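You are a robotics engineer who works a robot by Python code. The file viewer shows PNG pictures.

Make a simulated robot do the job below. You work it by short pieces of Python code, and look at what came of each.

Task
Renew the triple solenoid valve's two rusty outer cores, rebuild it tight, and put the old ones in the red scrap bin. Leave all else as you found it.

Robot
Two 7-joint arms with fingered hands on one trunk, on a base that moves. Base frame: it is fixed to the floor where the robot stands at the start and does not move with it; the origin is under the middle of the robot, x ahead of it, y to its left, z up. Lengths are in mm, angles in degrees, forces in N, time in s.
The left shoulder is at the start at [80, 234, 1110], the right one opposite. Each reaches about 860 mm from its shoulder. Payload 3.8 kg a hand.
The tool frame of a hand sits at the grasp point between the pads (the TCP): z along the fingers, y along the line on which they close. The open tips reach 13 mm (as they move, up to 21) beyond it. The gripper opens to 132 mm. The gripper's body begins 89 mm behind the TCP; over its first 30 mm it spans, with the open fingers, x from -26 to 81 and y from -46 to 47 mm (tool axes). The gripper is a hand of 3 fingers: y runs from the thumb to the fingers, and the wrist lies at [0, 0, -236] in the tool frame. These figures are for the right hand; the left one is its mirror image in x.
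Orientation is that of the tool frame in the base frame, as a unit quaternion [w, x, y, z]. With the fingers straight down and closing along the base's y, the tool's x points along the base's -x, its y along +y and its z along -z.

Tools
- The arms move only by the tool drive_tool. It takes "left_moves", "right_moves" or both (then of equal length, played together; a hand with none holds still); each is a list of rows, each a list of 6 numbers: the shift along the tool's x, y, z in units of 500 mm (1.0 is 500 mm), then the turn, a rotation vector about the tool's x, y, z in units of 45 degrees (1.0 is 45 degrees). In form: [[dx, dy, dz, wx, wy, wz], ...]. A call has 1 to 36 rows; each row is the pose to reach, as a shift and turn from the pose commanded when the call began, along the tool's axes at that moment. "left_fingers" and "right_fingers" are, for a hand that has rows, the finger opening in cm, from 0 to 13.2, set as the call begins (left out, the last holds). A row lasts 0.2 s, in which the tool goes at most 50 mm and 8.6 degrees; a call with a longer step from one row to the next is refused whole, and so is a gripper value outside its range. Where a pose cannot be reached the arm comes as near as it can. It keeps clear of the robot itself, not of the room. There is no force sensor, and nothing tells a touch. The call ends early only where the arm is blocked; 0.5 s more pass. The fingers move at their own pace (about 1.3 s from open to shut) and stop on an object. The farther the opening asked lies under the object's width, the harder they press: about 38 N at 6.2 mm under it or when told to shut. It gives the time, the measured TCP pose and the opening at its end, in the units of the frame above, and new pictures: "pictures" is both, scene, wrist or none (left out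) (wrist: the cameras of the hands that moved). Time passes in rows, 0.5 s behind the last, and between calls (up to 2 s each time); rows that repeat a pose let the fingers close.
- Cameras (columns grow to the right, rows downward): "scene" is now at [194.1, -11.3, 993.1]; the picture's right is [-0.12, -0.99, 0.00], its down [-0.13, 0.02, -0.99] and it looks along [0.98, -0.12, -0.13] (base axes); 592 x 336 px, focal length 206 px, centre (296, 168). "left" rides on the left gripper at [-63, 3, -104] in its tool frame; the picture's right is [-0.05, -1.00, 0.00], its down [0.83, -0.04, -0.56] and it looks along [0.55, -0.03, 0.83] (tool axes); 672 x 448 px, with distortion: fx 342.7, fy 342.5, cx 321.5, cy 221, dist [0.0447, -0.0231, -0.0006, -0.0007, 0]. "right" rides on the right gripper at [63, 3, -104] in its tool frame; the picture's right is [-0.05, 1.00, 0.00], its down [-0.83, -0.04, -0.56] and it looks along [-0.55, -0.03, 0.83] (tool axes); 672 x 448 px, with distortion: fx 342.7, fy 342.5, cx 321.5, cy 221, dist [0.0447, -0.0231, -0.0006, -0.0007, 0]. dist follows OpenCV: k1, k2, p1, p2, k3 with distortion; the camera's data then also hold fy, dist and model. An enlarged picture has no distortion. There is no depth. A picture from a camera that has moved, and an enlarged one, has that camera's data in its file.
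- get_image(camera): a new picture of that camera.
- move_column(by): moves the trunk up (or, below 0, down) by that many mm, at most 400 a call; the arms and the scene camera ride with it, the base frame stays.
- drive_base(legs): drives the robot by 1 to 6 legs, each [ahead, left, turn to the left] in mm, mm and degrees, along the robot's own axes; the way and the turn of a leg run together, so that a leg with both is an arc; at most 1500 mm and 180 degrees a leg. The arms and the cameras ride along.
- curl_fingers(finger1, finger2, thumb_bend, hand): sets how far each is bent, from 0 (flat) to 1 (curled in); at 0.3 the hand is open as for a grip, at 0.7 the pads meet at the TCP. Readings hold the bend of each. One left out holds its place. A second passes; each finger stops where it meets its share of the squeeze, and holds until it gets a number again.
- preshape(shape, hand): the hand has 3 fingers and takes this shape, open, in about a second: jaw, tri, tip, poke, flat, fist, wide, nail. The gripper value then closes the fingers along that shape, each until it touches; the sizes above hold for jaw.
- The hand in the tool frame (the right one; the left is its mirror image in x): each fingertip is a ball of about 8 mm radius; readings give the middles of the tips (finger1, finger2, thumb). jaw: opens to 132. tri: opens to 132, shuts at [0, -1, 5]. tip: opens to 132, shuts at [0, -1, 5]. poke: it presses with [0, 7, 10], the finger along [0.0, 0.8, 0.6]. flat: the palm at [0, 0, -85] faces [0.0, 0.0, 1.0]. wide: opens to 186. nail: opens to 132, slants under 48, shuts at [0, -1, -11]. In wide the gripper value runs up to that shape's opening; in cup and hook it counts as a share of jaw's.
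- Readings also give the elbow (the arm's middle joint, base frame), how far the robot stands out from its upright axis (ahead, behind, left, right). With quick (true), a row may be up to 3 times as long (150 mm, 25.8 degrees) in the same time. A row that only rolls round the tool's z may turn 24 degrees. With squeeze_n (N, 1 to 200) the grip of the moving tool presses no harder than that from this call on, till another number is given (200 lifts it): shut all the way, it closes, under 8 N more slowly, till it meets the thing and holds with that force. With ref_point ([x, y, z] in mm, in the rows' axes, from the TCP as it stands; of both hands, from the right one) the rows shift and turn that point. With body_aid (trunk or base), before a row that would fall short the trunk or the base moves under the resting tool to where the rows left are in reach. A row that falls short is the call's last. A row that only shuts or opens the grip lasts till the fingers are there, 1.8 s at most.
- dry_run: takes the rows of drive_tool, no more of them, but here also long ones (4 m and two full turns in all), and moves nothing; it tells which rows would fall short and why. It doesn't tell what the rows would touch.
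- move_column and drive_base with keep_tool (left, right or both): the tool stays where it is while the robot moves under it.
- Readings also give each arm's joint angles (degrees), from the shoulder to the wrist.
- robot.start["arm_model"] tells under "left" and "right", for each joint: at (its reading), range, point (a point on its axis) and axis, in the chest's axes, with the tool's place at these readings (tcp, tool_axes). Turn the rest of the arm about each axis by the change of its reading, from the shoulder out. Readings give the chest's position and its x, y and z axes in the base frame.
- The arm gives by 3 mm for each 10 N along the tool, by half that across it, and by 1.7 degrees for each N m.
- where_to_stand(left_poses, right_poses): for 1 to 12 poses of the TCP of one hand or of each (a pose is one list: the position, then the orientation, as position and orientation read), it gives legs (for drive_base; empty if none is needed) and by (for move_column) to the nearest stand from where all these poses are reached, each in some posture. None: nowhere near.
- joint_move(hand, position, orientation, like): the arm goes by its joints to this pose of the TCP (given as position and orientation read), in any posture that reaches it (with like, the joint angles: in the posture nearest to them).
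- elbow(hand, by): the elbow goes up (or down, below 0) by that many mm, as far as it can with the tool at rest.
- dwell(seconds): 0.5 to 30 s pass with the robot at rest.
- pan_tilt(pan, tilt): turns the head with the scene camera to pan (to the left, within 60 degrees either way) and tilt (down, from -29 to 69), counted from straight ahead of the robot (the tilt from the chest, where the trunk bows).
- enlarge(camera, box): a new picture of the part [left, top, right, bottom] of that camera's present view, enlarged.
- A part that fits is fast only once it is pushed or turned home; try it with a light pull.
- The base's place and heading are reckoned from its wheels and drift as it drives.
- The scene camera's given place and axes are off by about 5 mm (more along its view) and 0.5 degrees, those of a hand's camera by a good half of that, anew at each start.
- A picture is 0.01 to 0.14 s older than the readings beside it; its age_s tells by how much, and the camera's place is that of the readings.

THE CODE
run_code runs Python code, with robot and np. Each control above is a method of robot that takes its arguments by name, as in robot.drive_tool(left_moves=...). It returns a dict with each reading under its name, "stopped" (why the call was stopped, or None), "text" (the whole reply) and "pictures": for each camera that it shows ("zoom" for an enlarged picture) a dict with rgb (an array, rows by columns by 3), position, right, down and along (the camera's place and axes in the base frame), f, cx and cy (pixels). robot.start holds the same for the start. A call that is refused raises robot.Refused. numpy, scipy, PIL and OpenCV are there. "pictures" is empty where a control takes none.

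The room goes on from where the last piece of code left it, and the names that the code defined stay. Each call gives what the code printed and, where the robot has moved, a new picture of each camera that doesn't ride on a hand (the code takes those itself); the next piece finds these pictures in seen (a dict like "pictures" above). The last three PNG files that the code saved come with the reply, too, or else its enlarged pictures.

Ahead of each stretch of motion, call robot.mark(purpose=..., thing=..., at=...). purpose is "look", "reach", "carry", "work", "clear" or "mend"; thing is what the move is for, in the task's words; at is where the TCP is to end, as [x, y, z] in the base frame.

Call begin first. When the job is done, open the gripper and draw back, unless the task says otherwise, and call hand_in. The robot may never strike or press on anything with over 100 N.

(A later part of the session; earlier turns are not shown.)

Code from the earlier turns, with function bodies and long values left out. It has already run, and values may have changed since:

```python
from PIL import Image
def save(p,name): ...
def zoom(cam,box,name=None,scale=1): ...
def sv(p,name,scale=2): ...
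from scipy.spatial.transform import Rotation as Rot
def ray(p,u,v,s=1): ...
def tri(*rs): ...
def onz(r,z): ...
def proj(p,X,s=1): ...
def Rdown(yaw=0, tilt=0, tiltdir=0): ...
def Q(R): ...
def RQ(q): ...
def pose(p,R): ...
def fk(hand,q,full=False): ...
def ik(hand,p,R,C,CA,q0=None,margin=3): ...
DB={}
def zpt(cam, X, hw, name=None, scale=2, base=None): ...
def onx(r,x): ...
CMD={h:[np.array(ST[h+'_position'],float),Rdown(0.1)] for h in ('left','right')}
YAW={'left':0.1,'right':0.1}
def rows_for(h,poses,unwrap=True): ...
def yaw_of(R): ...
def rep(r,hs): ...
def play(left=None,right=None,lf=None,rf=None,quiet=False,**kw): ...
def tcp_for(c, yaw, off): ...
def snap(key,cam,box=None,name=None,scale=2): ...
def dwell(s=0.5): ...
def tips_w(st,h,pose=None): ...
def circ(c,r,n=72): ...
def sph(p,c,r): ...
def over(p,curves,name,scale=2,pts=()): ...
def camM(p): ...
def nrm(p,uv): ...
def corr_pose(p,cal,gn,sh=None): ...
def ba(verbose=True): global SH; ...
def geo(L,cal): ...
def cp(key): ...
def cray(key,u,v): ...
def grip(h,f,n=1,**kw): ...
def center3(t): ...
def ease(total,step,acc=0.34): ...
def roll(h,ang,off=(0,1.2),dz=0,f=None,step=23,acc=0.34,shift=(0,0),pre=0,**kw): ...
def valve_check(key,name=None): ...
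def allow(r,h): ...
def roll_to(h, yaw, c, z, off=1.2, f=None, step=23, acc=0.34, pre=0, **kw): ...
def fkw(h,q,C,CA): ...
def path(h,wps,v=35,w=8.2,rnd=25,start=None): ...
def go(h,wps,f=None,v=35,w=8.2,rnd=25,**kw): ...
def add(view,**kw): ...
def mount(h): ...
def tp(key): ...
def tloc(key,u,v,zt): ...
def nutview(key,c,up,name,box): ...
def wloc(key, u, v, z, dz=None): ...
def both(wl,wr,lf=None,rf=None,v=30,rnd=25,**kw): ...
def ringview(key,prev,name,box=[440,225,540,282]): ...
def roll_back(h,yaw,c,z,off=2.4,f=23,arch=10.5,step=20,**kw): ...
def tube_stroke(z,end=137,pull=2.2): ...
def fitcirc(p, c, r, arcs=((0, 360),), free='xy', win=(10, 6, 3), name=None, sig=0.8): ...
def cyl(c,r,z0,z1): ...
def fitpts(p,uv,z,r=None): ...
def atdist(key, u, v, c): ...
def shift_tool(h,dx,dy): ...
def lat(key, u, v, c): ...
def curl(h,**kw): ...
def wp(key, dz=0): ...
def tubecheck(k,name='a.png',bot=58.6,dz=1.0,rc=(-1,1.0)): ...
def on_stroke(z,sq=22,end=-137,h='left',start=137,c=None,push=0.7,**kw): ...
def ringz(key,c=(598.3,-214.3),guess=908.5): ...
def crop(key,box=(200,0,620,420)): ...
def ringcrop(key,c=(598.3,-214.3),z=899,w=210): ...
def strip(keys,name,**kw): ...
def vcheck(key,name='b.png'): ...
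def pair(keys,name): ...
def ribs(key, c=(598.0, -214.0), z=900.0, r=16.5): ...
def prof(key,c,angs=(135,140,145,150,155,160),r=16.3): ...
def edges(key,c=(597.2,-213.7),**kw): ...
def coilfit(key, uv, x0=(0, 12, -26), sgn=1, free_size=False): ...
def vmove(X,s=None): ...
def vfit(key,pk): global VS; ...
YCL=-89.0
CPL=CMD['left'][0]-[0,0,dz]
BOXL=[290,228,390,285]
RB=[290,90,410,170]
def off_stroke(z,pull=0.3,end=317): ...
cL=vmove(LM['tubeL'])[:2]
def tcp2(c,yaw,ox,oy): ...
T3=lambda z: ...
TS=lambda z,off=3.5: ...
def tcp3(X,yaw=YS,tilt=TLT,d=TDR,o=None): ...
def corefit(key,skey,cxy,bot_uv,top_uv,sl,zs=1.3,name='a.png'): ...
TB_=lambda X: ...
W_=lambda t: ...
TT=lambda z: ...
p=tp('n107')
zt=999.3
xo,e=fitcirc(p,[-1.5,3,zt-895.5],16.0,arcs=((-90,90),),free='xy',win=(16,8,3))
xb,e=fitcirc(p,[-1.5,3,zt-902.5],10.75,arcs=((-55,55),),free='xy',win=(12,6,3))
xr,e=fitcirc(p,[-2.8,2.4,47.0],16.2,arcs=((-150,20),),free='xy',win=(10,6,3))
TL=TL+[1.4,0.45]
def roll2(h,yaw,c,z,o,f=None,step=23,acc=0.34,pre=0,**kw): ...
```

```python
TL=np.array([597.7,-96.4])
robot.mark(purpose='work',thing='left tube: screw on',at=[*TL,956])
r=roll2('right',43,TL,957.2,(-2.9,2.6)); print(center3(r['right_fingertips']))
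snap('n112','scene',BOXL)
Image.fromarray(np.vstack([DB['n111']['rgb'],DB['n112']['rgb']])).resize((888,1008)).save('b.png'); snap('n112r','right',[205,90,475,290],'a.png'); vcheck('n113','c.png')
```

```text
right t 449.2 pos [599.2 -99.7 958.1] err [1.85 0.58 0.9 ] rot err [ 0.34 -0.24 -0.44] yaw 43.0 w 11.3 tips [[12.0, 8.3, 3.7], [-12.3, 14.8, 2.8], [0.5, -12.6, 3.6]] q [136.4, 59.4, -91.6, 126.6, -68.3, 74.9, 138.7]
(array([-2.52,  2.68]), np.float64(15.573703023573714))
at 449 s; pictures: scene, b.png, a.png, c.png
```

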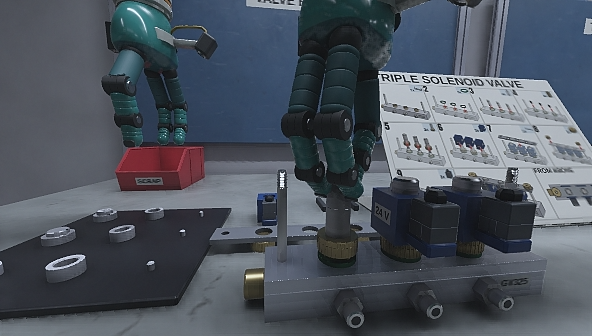

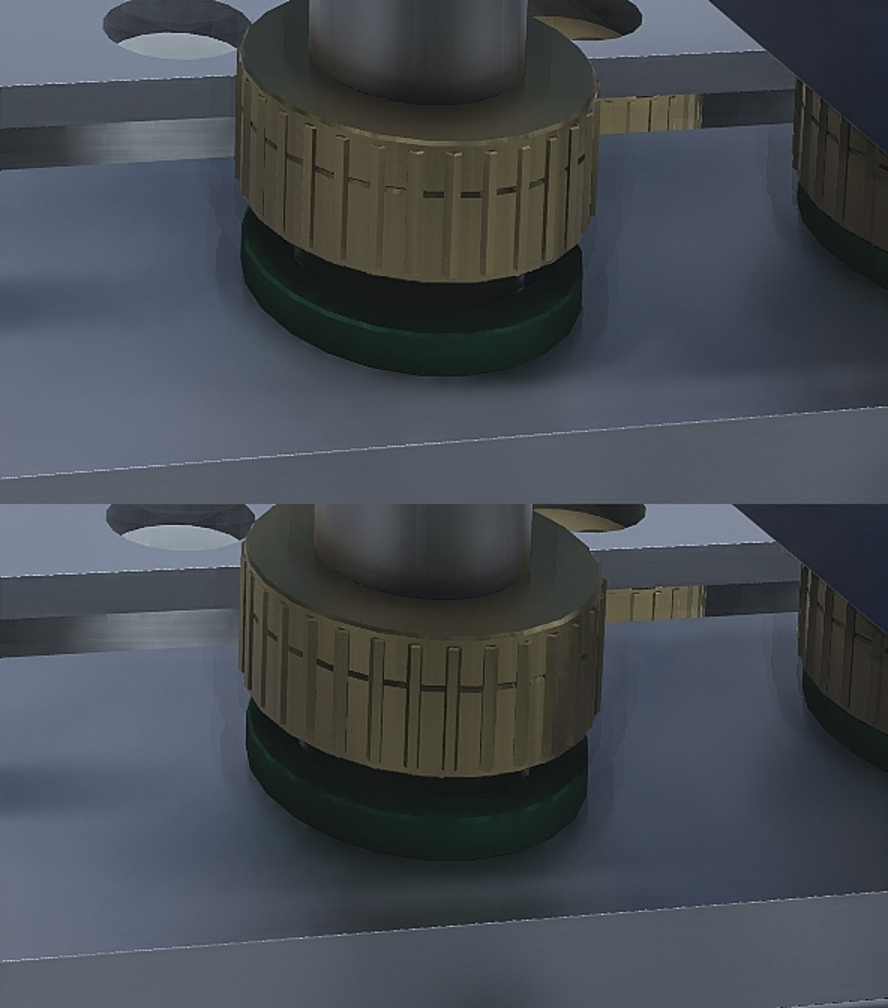

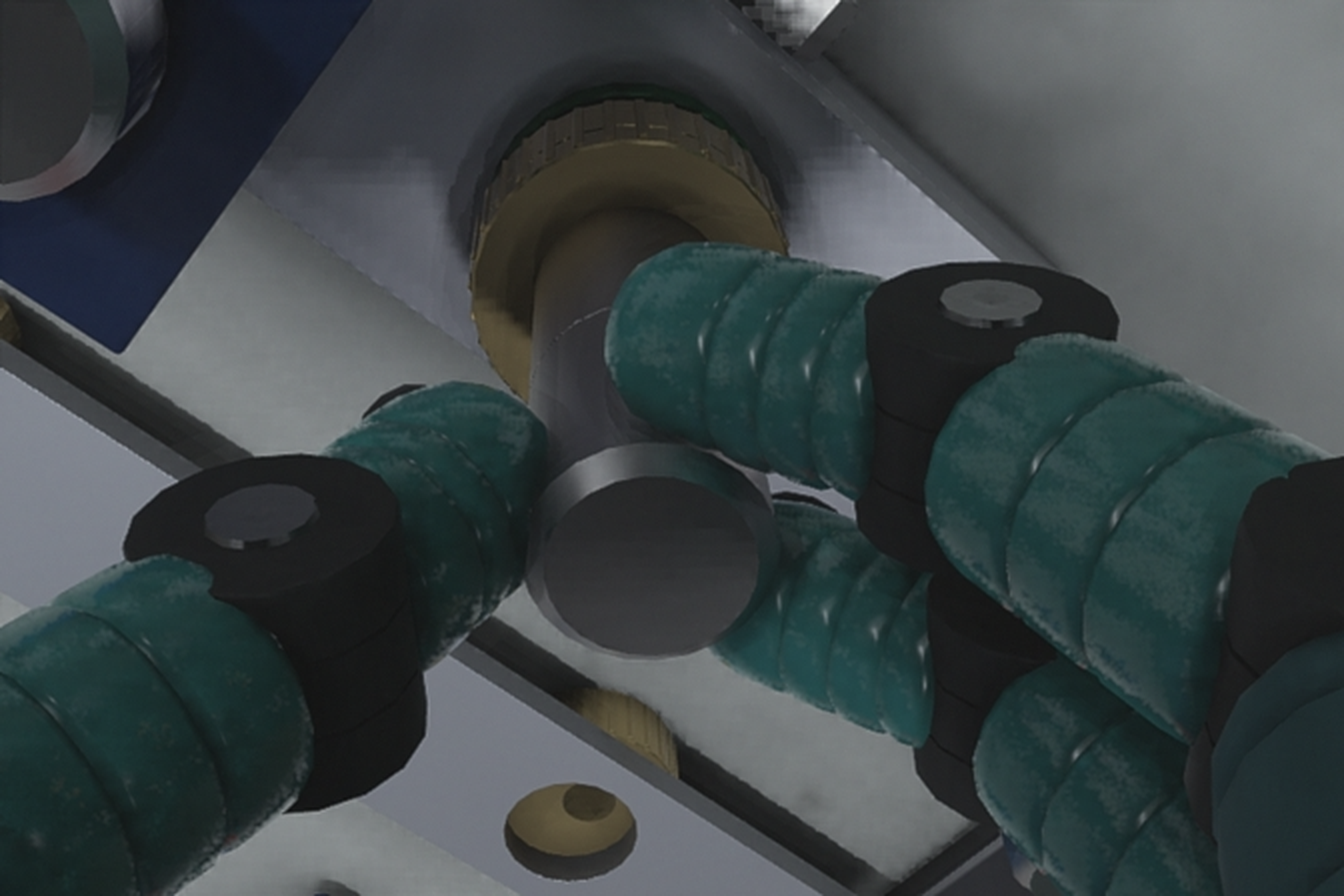

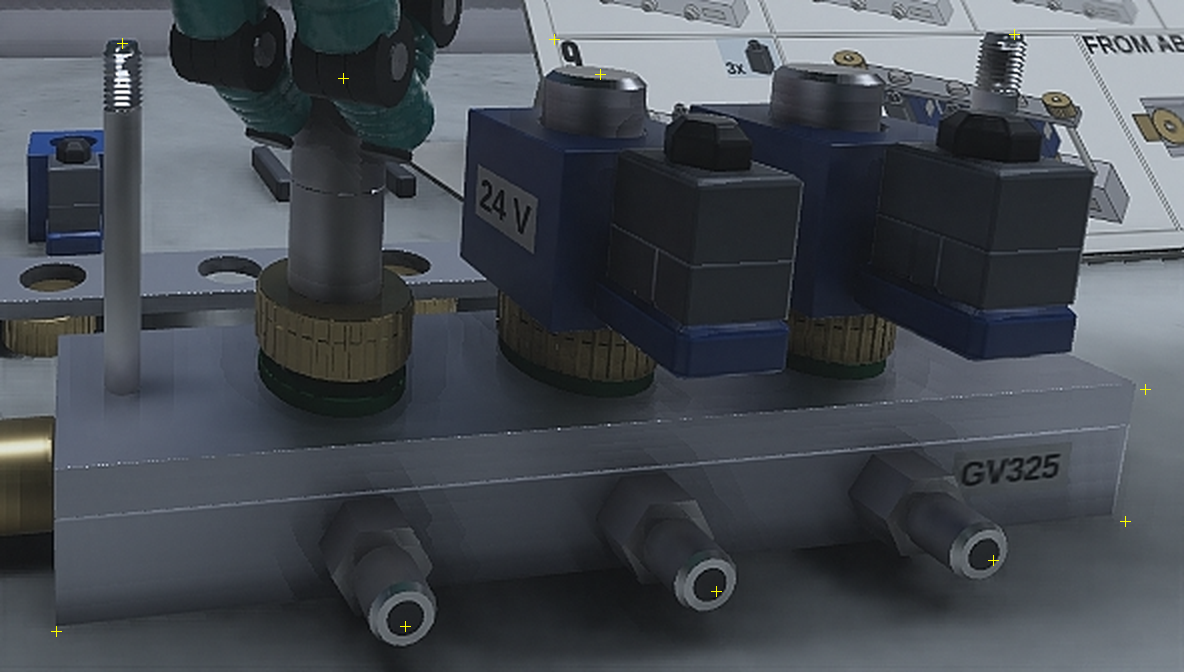

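```python
for z in (959.7,959.0,958.3,957.6):
    r=on_stroke(z,h='right',start=317,end=43,c=TL,push=0.5)
    if r['stopped']: break
snap('n114','scene',BOXL)
Image.fromarray(np.vstack([DB['n51s']['rgb'],DB['n114']['rgb']])).resize((888,1008)).save('b.png'); vcheck('n115','c.png')
```

```text
grip (array([-0.24,  2.14]), np.float64(16.34578771869558)) 11.8
right t 458.0 pos [600.6 -99.9 957.7] err [ 1.26 -1.74 -0.74] rot err [ 0.    0.   -0.55] yaw 43.0 w 11.4 tips [[11.6, 12.6, 5.3], [-11.8, 13.7, 4.9], [-0.3, -12.4, 3.1]] q [134.9, 58.7, -90.1, 125.9, -68.7, 76.2, 139.1]
(array([-0.57,  3.06]), np.float64(15.465144605195091))
grip (array([0.65, 2.38]), np.float64(16.393107162431708)) 11.0
right t 466.8 pos [600.8 -98.5 957.2] err [ 1.46 -0.34 -0.54] rot err [ 0.17  0.19 -0.44] yaw 43.0 w 10.3 tips [[11.6, 12.9, 6.6], [-11.4, 11.7, 4.6], [0.0, -14.0, 3.0]] q [134.3, 59.0, -88.7, 125.8, -68.6, 77.1, 139.0]
(array([0.65, 1.67]), np.float64(15.682474243421524))
grip (array([1.9 , 1.41]), np.float64(15.746921095172194)) 11.2
right t 475.7 pos [601.8 -97.8 958.1] err [2.46 0.36 1.06] rot err [ 0.43  0.17 -0.44] yaw 43.0 w 10.1 tips [[12.1, 13.4, 4.4], [-11.3, 10.0, 5.1], [0.3, -12.6, 4.8]] q [131.6, 58.7, -86.7, 125.7, -70.0, 78.2, 139.5]
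(array([1.75, 2.42]), np.float64(15.090042015883675))
grip (array([0.09, 2.72]), np.float64(16.125651967273573)) 11.2
right t 484.2 pos [599.9 -99.2 954.5] err [ 0.56 -1.04 -1.84] rot err [ 0.15 -0.06 -0.44] yaw 43.0 w 10.4 tips [[12.6, 12.9, 6.0], [-11.6, 12.5, 4.8], [0.2, -14.1, 4.4]] q [130.6, 58.7, -84.9, 125.9, -70.4, 79.7, 140.4]
(array([0.68, 2.03]), np.float64(16.135656449369215))
at 484 s; pictures: scene, b.png, c.png
```

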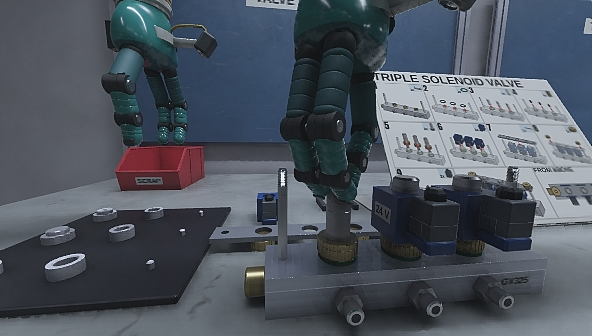

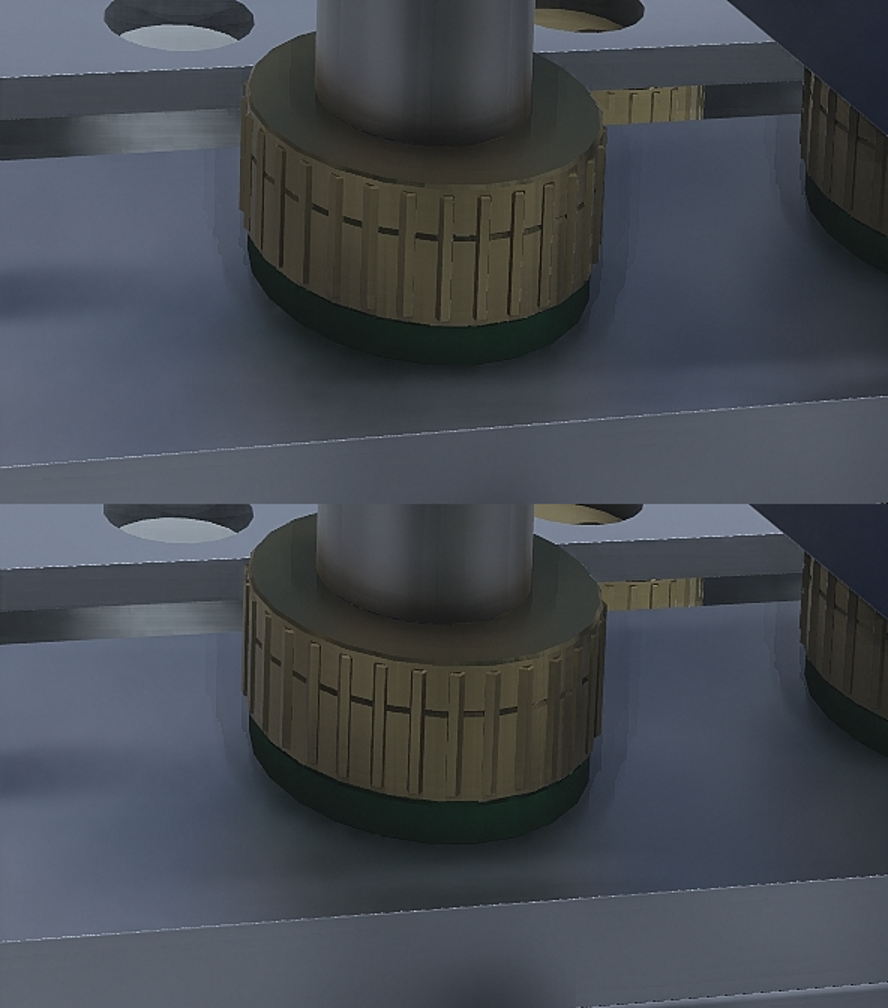

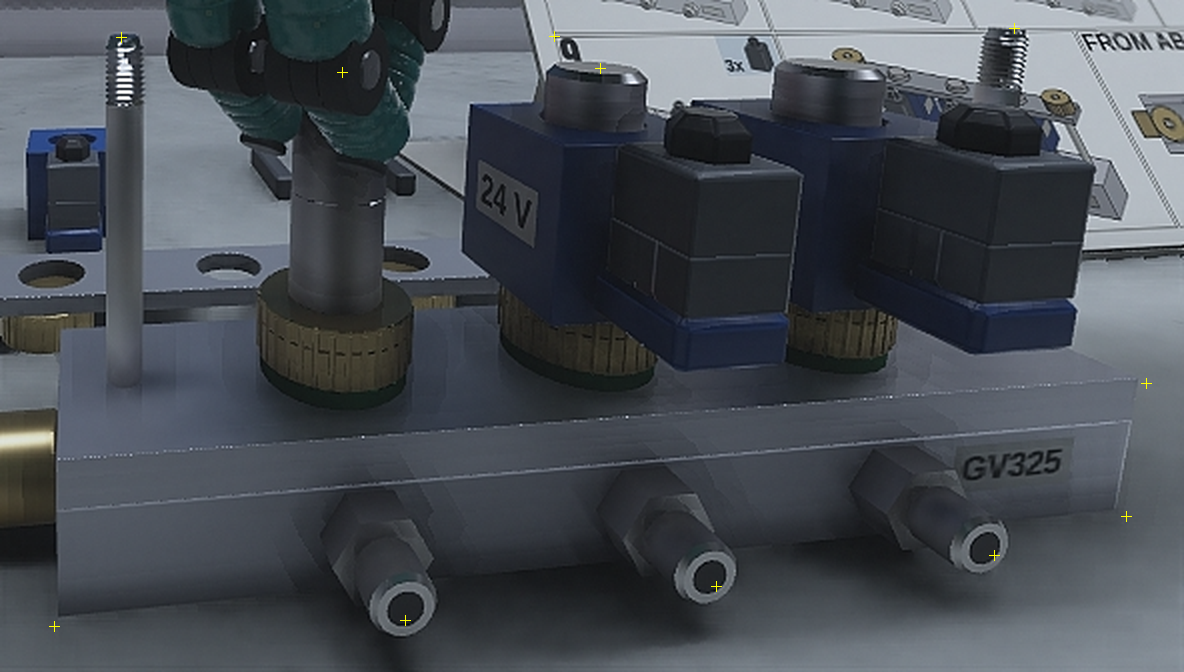

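```python
r=roll_back('right',317,TL,957.1,quiet=True)
r=grip('right',0,squeeze_n=200); print(center3(r['right_fingertips']))
snap('n116','right',RB); snap('n116s','scene',BOXL)
r=roll_to('right',207,TL,956.8,off=2.4,acc=0.34,step=15); print(center3(r['right_fingertips']))
snap('n117','right',RB); snap('n117s','scene',BOXL)
pair(['n116','n117'],'a.png'); Image.fromarray(np.vstack([DB['n51s']['rgb'],DB['n117s']['rgb']])).resize((888,1008)).save('b.png')
```

```text
right t 490.1 pos [598.3 -98.6 955.5] err [ 2.24 -0.44 -1.6 ] rot err [ 0.11 -0.04 -0.28] yaw 317.0 w 9.9 tips [[11.7, 12.3, 3.5], [-12.4, 12.1, 5.6], [-0.3, -13.5, 4.2]] q [108.0, 52.4, -59.5, 125.9, -78.5, 98.8, -128.1]
(array([-0.27,  2.18]), np.float64(15.675294273548863))
right t 492.5 pos [599.2 -95.1 955.5] err [ 2.59 -0.84 -1.3 ] rot err [-0.11 -0.03 -0.18] yaw 207.0 w 10.0 tips [[11.7, 12.3, 3.5], [-12.4, 12.1, 5.6], [0.7, -12.1, 3.3]] q [115.2, 54.5, -67.8, 125.5, -76.1, 92.4, -19.3]
(array([-0.27,  3.02]), np.float64(15.149848328269607))
at 492 s; pictures: scene, a.png, b.png
```

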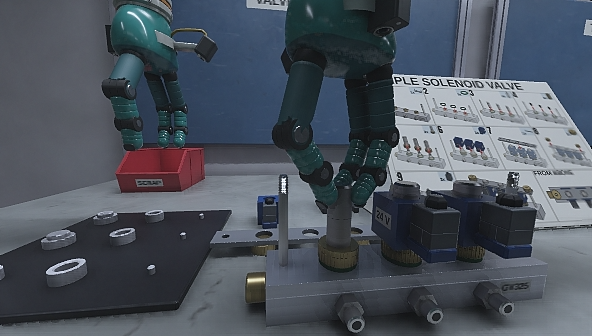

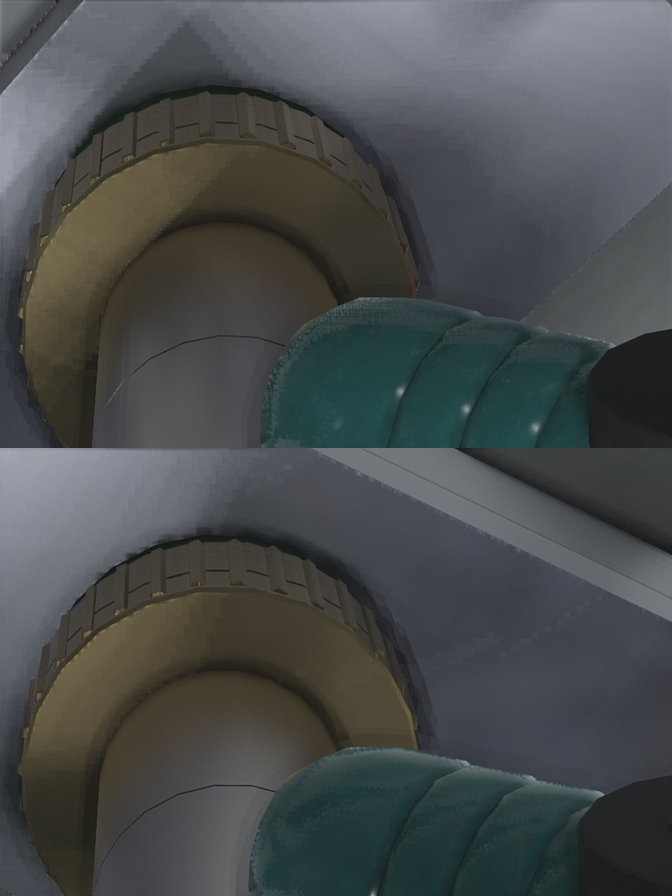

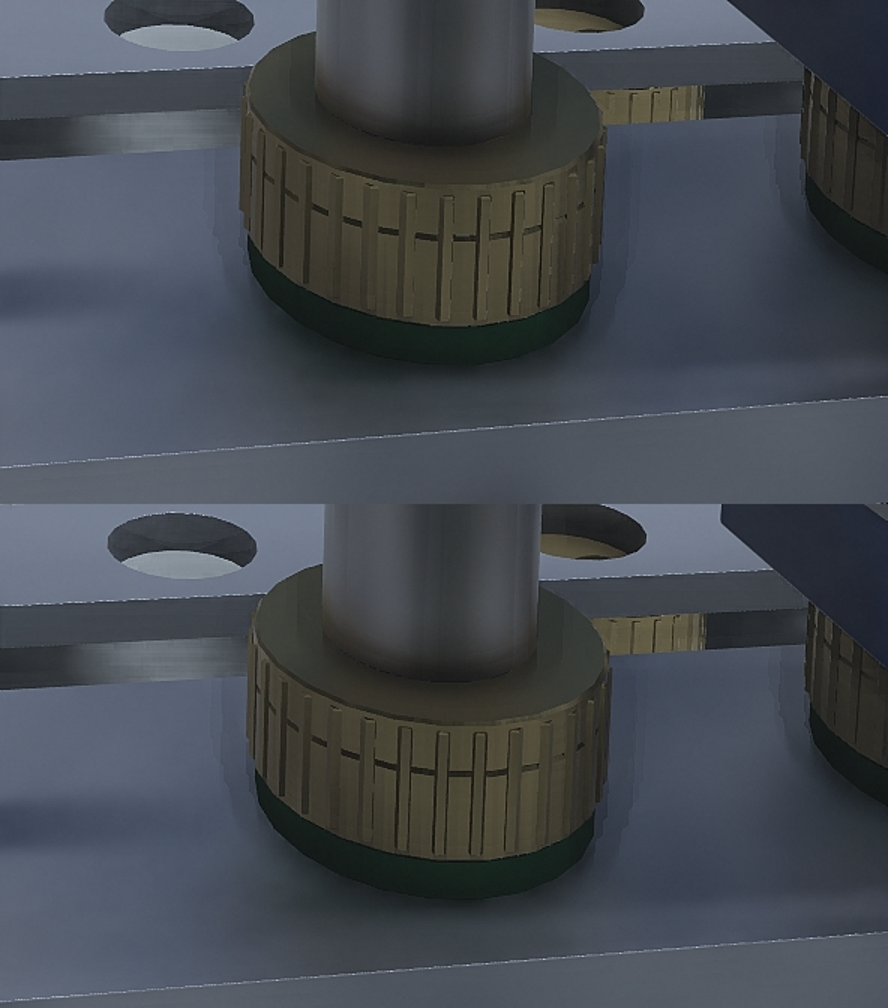

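```python
r=roll_to('right',177,TL,956.8,off=2.4,acc=1,step=7.5); print(center3(r['right_fingertips']))
snap('n118','right',RB); snap('n118s','scene',BOXL)
pair(['n117','n118'],'a.png'); Image.fromarray(np.vstack([DB['n117s']['rgb'],DB['n118s']['rgb']])).resize((888,1008)).save('b.png'); vcheck('n119','c.png')
```

```text
right t 493.6 pos [600.6 -94.8 956.3] err [ 2.77 -0.8  -0.5 ] rot err [-0.13 -0.46  0.25] yaw 177.0 w 9.9 tips [[12.2, 10.4, 3.7], [-12.4, 12.1, 5.6], [0.7, -12.1, 3.3]] q [117.0, 55.0, -70.6, 125.4, -75.9, 90.1, 9.6]
(array([-0.68,  2.8 ]), np.float64(14.960538485234324))
at 494 s; pictures: scene, a.png, b.png, c.png
```

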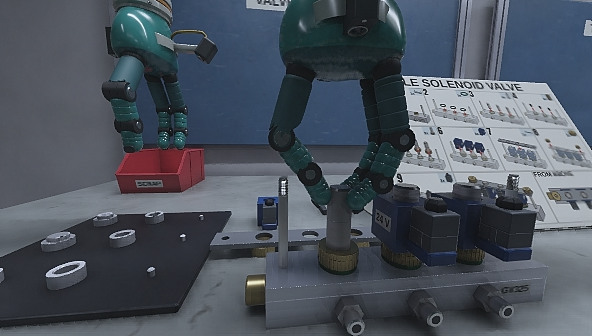

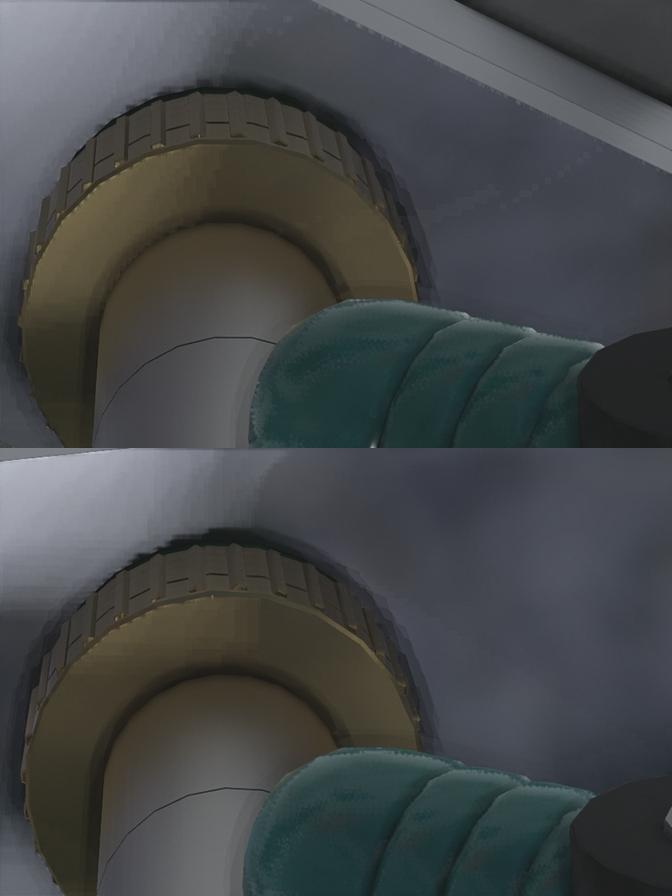

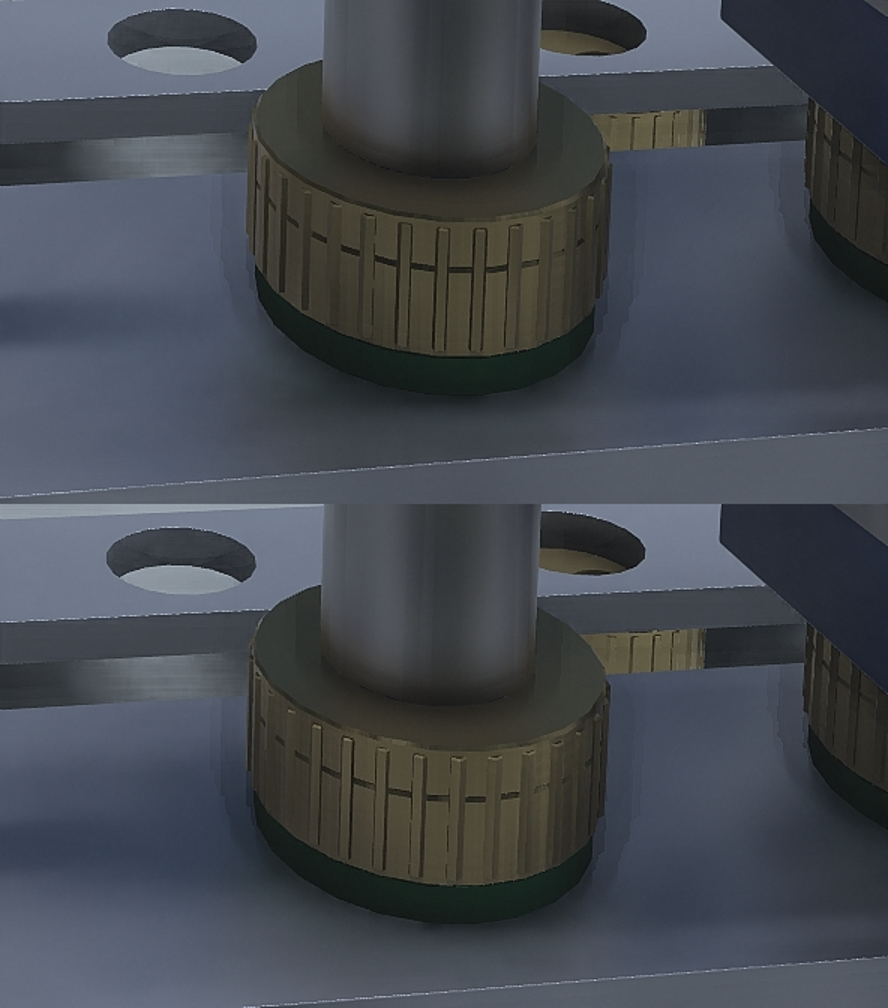

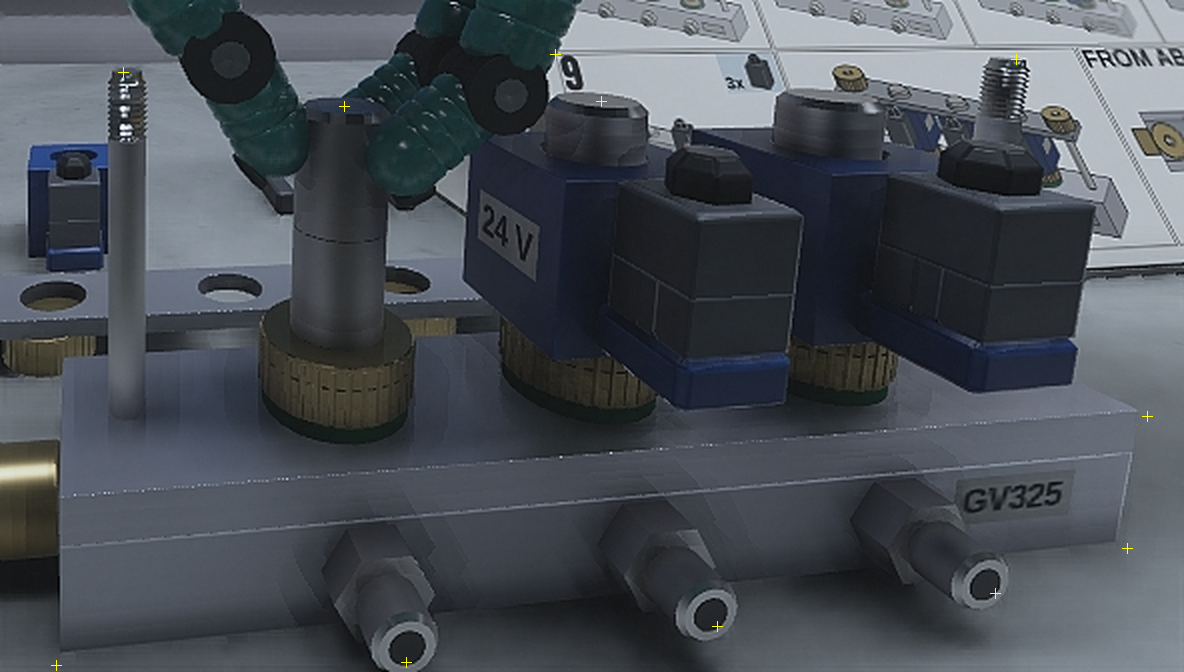

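```python
r=roll_to('right',153,TL,956.8,off=2.4,acc=1,step=8); print(center3(r['right_fingertips']))
snap('n120','right',RB); snap('n120s','scene',BOXL)
pair(['n118','n120'],'a.png'); Image.fromarray(np.vstack([DB['n118s']['rgb'],DB['n120s']['rgb']])).resize((888,1008)).save('b.png'); vcheck('n121','c.png')
```

```text
right t 494.6 pos [602.5 -95.5 956. ] err [ 3.71 -1.24 -0.8 ] rot err [-0.53 -0.23 -0.07] yaw 153.0 w 9.9 tips [[11.9, 8.9, 2.3], [-12.3, 14.2, 6.1], [0.7, -12.1, 3.3]] q [118.2, 55.0, -72.1, 124.8, -75.5, 89.5, 33.3]
(array([-2.1 ,  2.88]), np.float64(15.238676033724234))
at 495 s; pictures: scene, a.png, b.png, c.png
```

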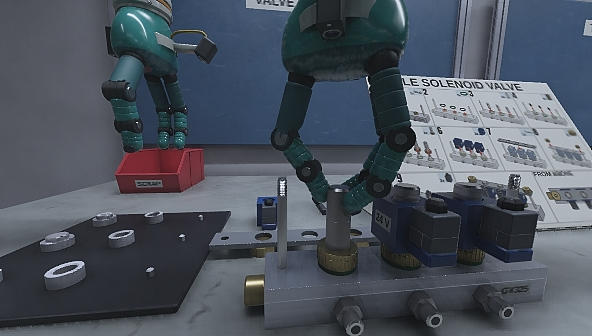

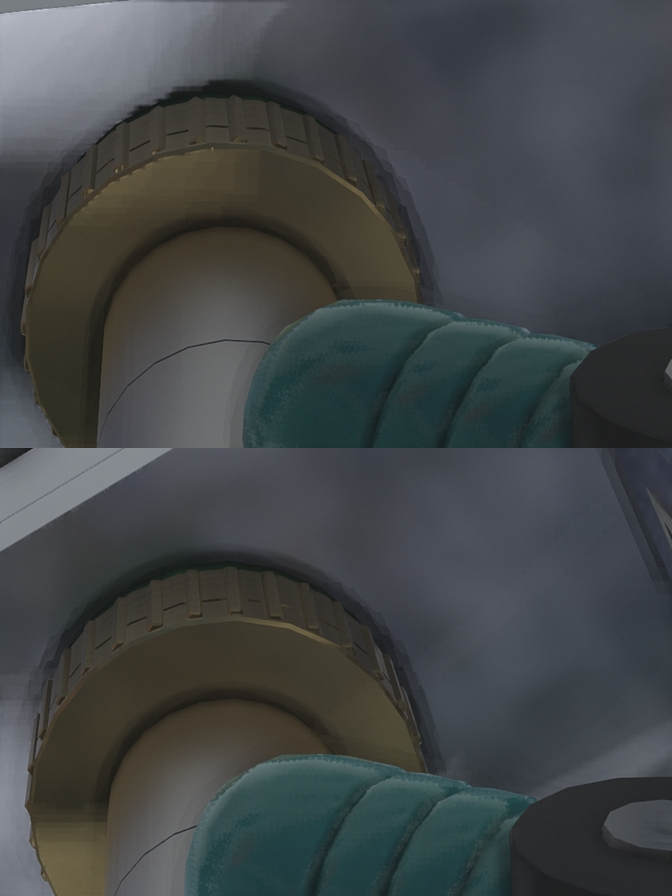

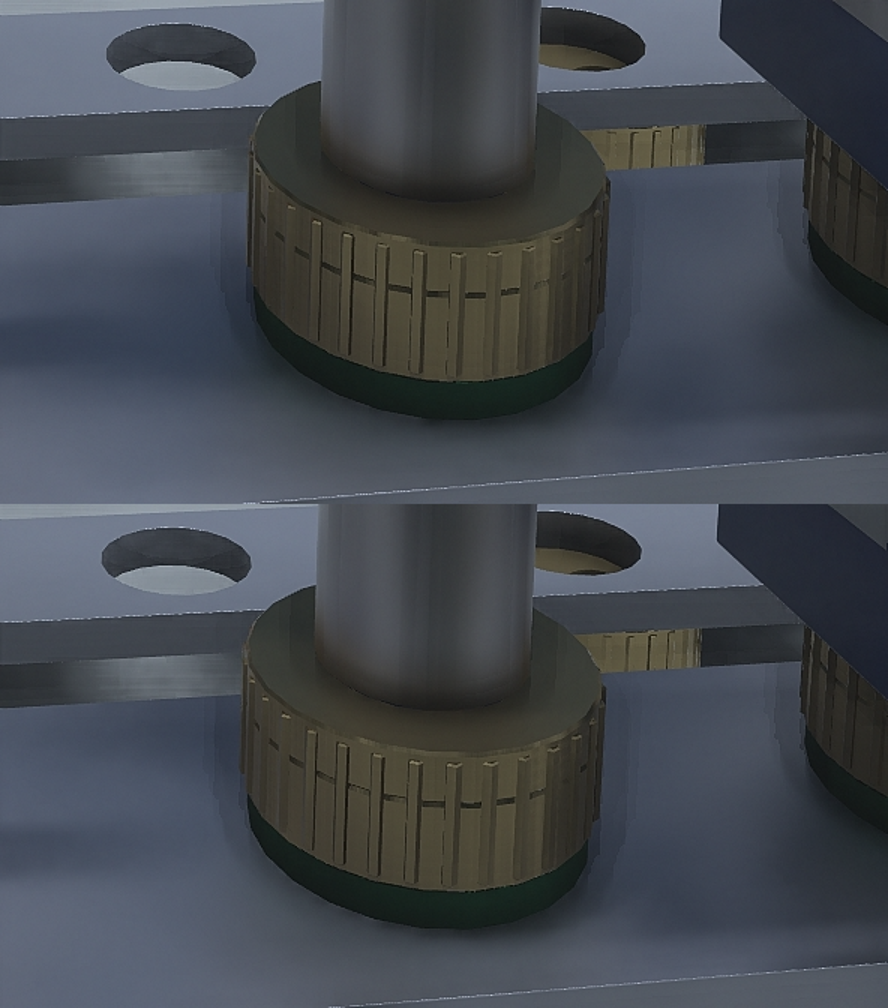

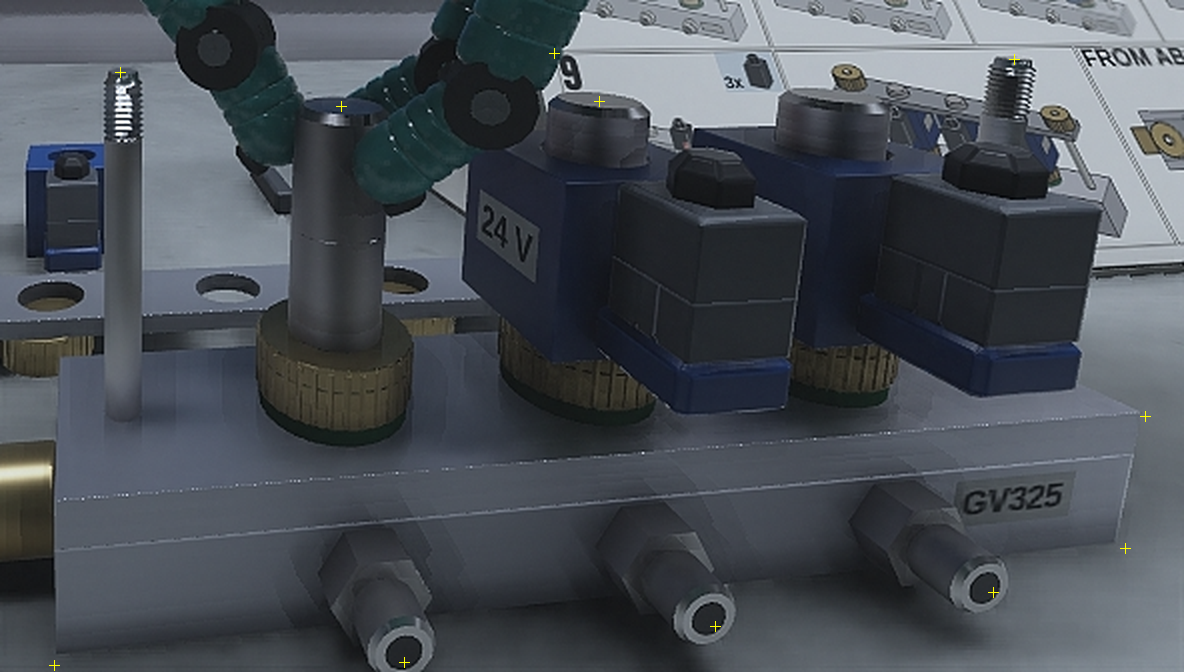

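```python
robot.mark(purpose='clear',thing='left tube',at=[620,-290,1005])
p0,R0=CMD['right']
r=play(right=[(p0,R0),(p0+[0,0,3],R0),(p0+[0,0,12],R0),(p0+[0,0,26],R0)],rf=22,quiet=True)
robot.mark(purpose='reach',thing='left coil',at=list(CPL))
PR=path('right',[(CMD['right'][0]+[0,-8,20],150),([620,-290,1005],90.4)],v=32,rnd=12)
PL=[tuple(CMD['left'])]*3+path('left',[([765,-40,975],YCL),([765,-40,925],YCL)],v=[30,16],rnd=14)
print(len(PL),len(PR))
r=play(left=PL,right=PR,rf=44)
snap('n122','left',[92,60,572,380],'a.png'); vcheck('n123','c.png')
```

```text
13 9
left t 499.5 pos [765.1 -38.6 924. ] err [ 0.1  1.4 -1. ] rot err [-0.08 -0.08 -0.03] yaw -89.0 w 75.7 tips [[-11.7, 46.2, 4.6], [12.3, 46.0, 4.4], [0.3, -46.1, 5.1]] q [114.5, 35.4, -71.8, 81.2, -86.0, 93.7, -108.0]
right t 499.5 pos [ 618.1 -289.9 1002.1] err [-1.9  0.1 -2.9] rot err [ 0.16  0.   -0.08] yaw 90.4 w 43.2 tips [[11.7, 29.7, 4.6], [-12.4, 29.8, 5.2], [-0.8, -31.3, 4.7]] q [118.6, 93.7, -72.8, 127.7, -66.6, 93.0, 61.6]
at 500 s; pictures: scene, a.png, c.png
```

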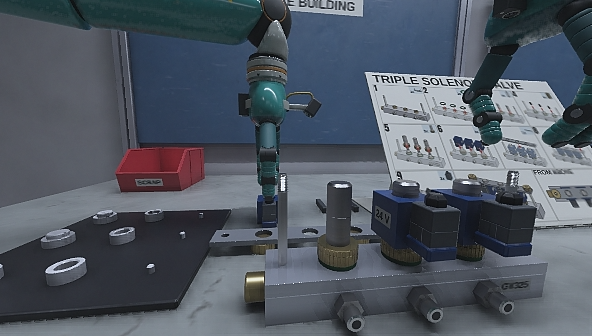

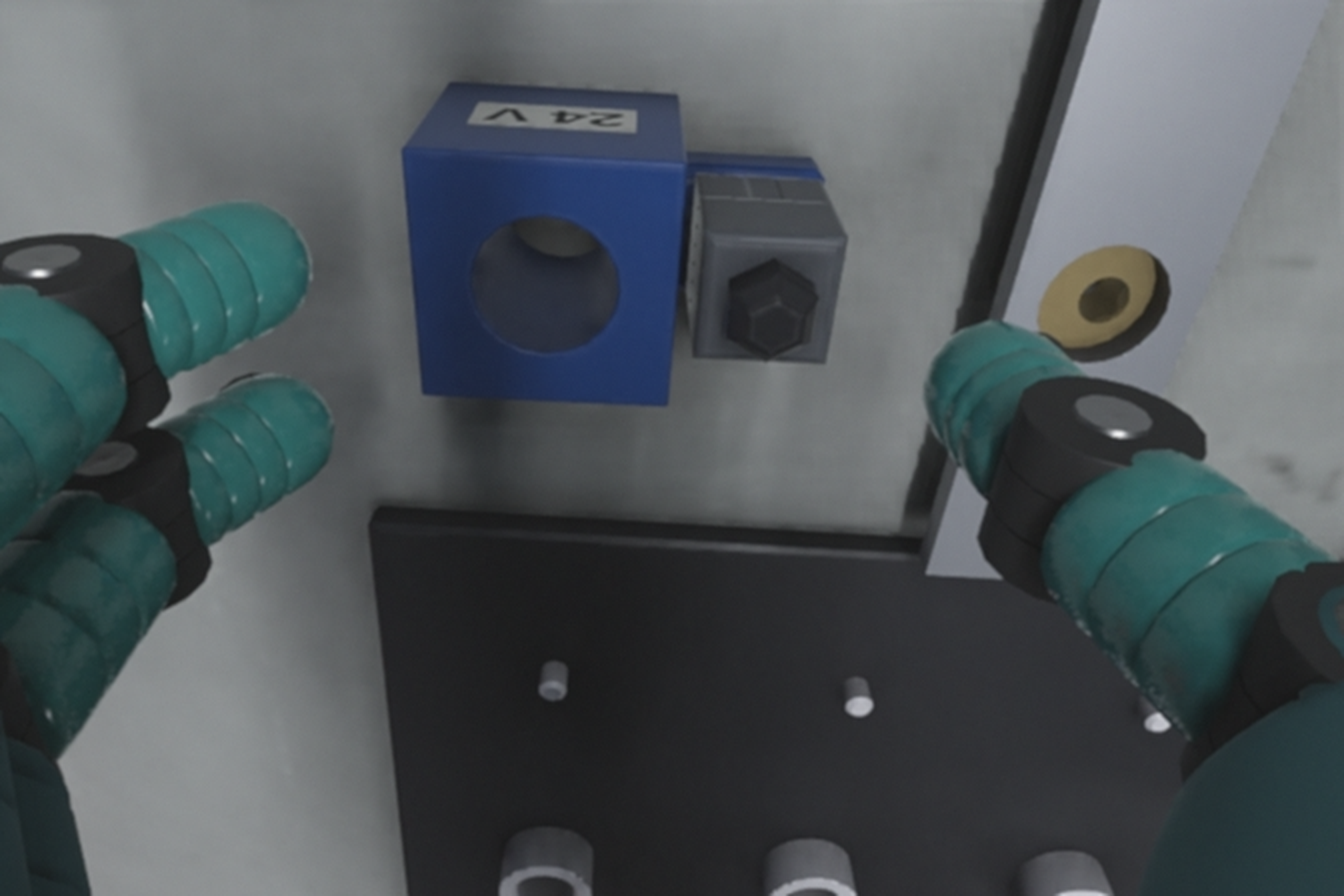

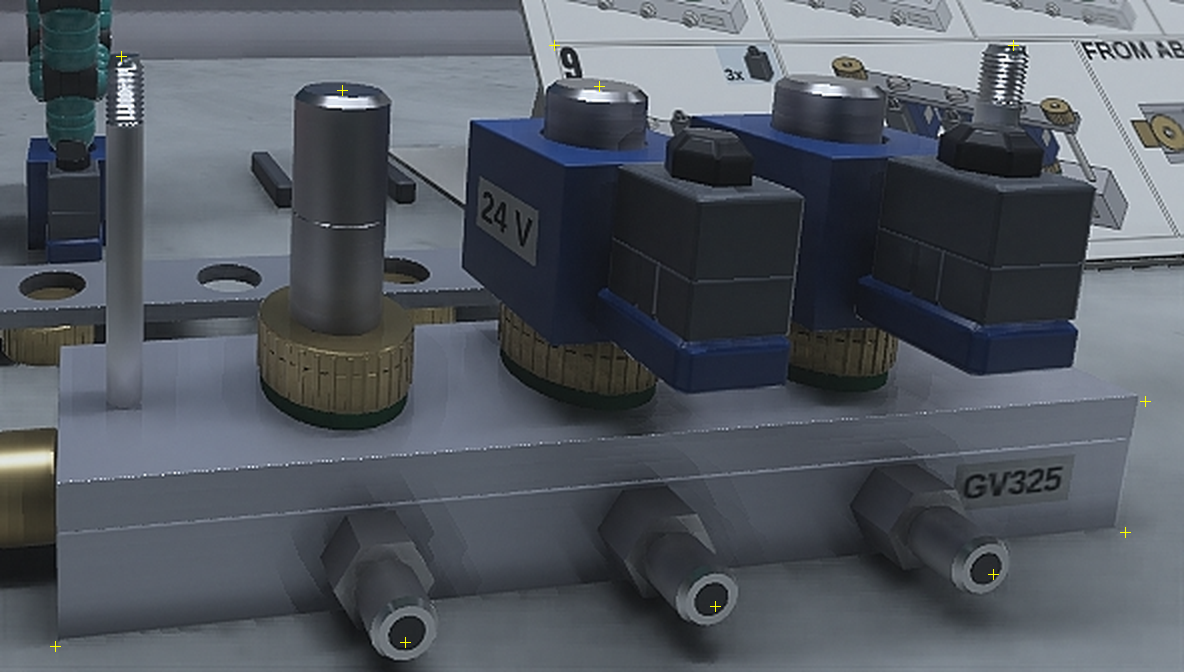

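```python
vfit('n123',dict(bodyFRT=(1137,396),bodyFRB=(1116,528),bodyFLB=(57,638),nozL=(404,630),nozM=(708,596),nozR=(981,566),studL=(124,55),tubeL=(343,90),tubeM=(597,85),studR=(1006,46)))
x,b=coilfit('n122',[(686,163),(403,148),(422,394),(668,406),(677,94),(450,82)],x0=(0,11,24),sgn=-1)
p1=shift_tool('left',x[0],x[1]-11.7); print(p1,CPL)
CPL2=np.array([p1[0],p1[1],CPL[2]])
r=go('left',[([p1[0],p1[1],912],YCL),(CPL2,YCL)],v=[10,12],rnd=3)
snap('n124','left',[92,60,572,380],'a.png')
```

```text
valve shift [ 1.99 -0.46 -0.06] res [-1.3 -0.1 -0.1 -1.5  1.3 -1.9 -1.4  1.2  1.2  1.3  2.6  0.3 -0.3 -0.4 -1.4 -1.1 -1.2 -0.7  0.3 -2.1]
{'studR': array([ 599.2, -259.9]), 'tubeR': array([ 598.8, -213.7]), 'tubeL': array([598.2, -97.8]), 'studL': array([597.7, -51.8])}
top [-0.56 11.49 27.11] rot [-0.2   0.57 -0.08] bottom [-0.17 11.62 66.11] res 0.8
[764.8  -40.56 925.  ] [765.   -40.   877.62]
left t 501.2 pos [763.6 -39.  877.3] err [-1.2   1.56 -0.32] rot err [-0.08 -0.08 -0.03] yaw -89.0 w 75.7 tips [[-11.7, 46.2, 4.6], [12.3, 46.0, 4.4], [0.3, -46.1, 5.1]] q [110.4, 34.2, -74.0, 81.8, -89.4, 89.7, -107.6]
at 501 s; pictures: scene, a.png
```

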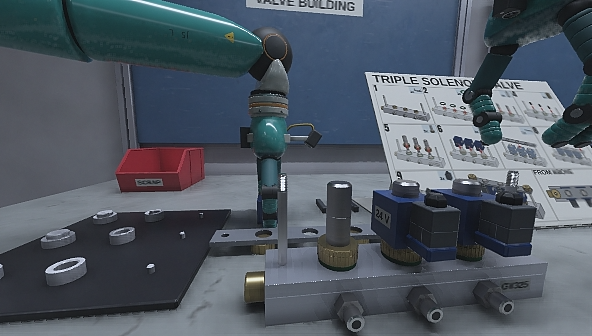

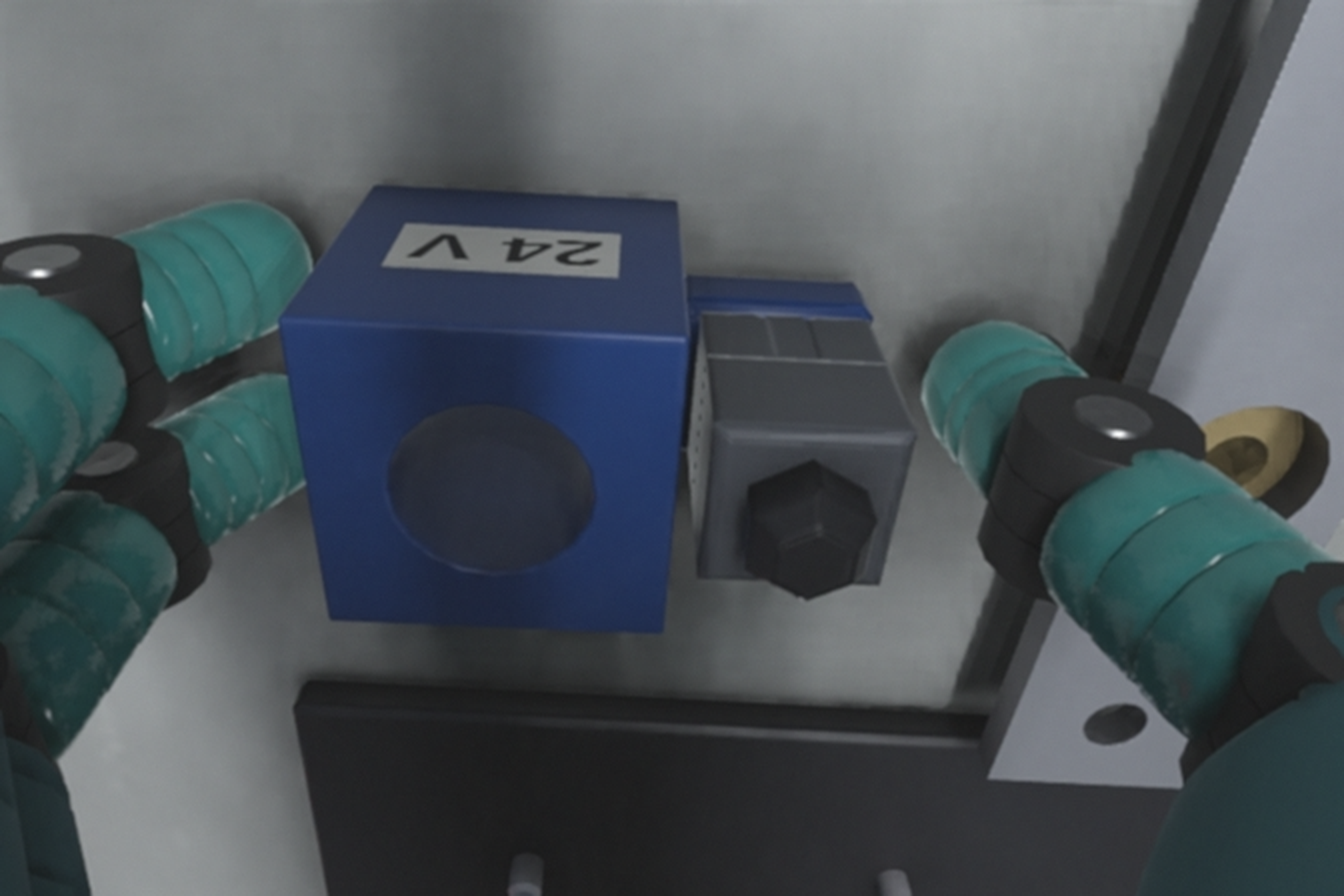

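```python
x,b=coilfit('n124',[(687,338),(281,317),(329,618),(663,631),(677,201),(376,185)],x0=(0,11,-22),sgn=-1)
snap('n125','scene',[240,190,300,240],'b.png')
```

```text
top [  1.21  13.04 -20.93] rot [-0.01  0.46 -0.02] bottom [ 1.52 13.05 18.07] res 1.9
at 501 s; pictures: b.png
```

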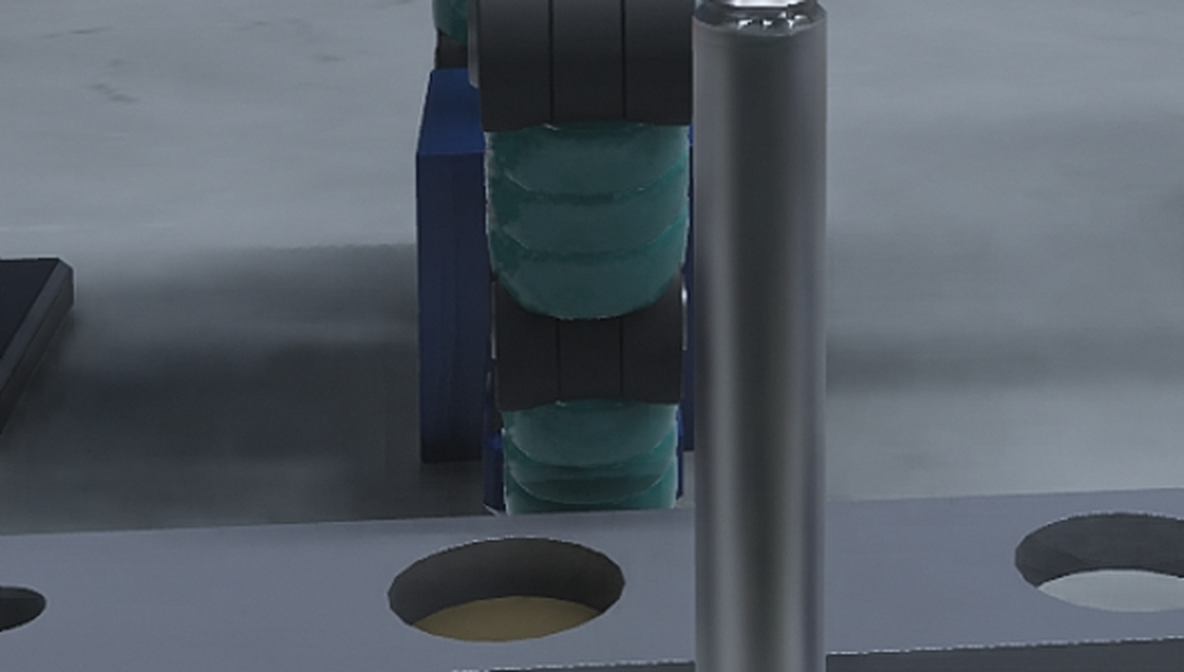

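```python
p1=shift_tool('left',1.2,1.2)-[0,0,2.3]; R=CMD['left'][1]; CPL2=p1
r=play(left=[(p1,R),(p1,R),(p1,R),(p1,R)],lf=0,squeeze_n=15)
snap('n126','left',[92,60,572,380],'a.png')
```

```text
left t 502.4 pos [766.4 -37.8 874.1] err [ 0.42  1.54 -1.22] rot err [-0.08 -0.08 -0.03] yaw -89.0 w 57.9 tips [[-12.3, 35.0, 5.2], [12.0, 36.3, 4.7], [0.5, -38.5, 3.3]] q [110.2, 34.3, -74.1, 81.7, -89.6, 89.6, -107.9]
at 502 s; pictures: scene, a.png
```

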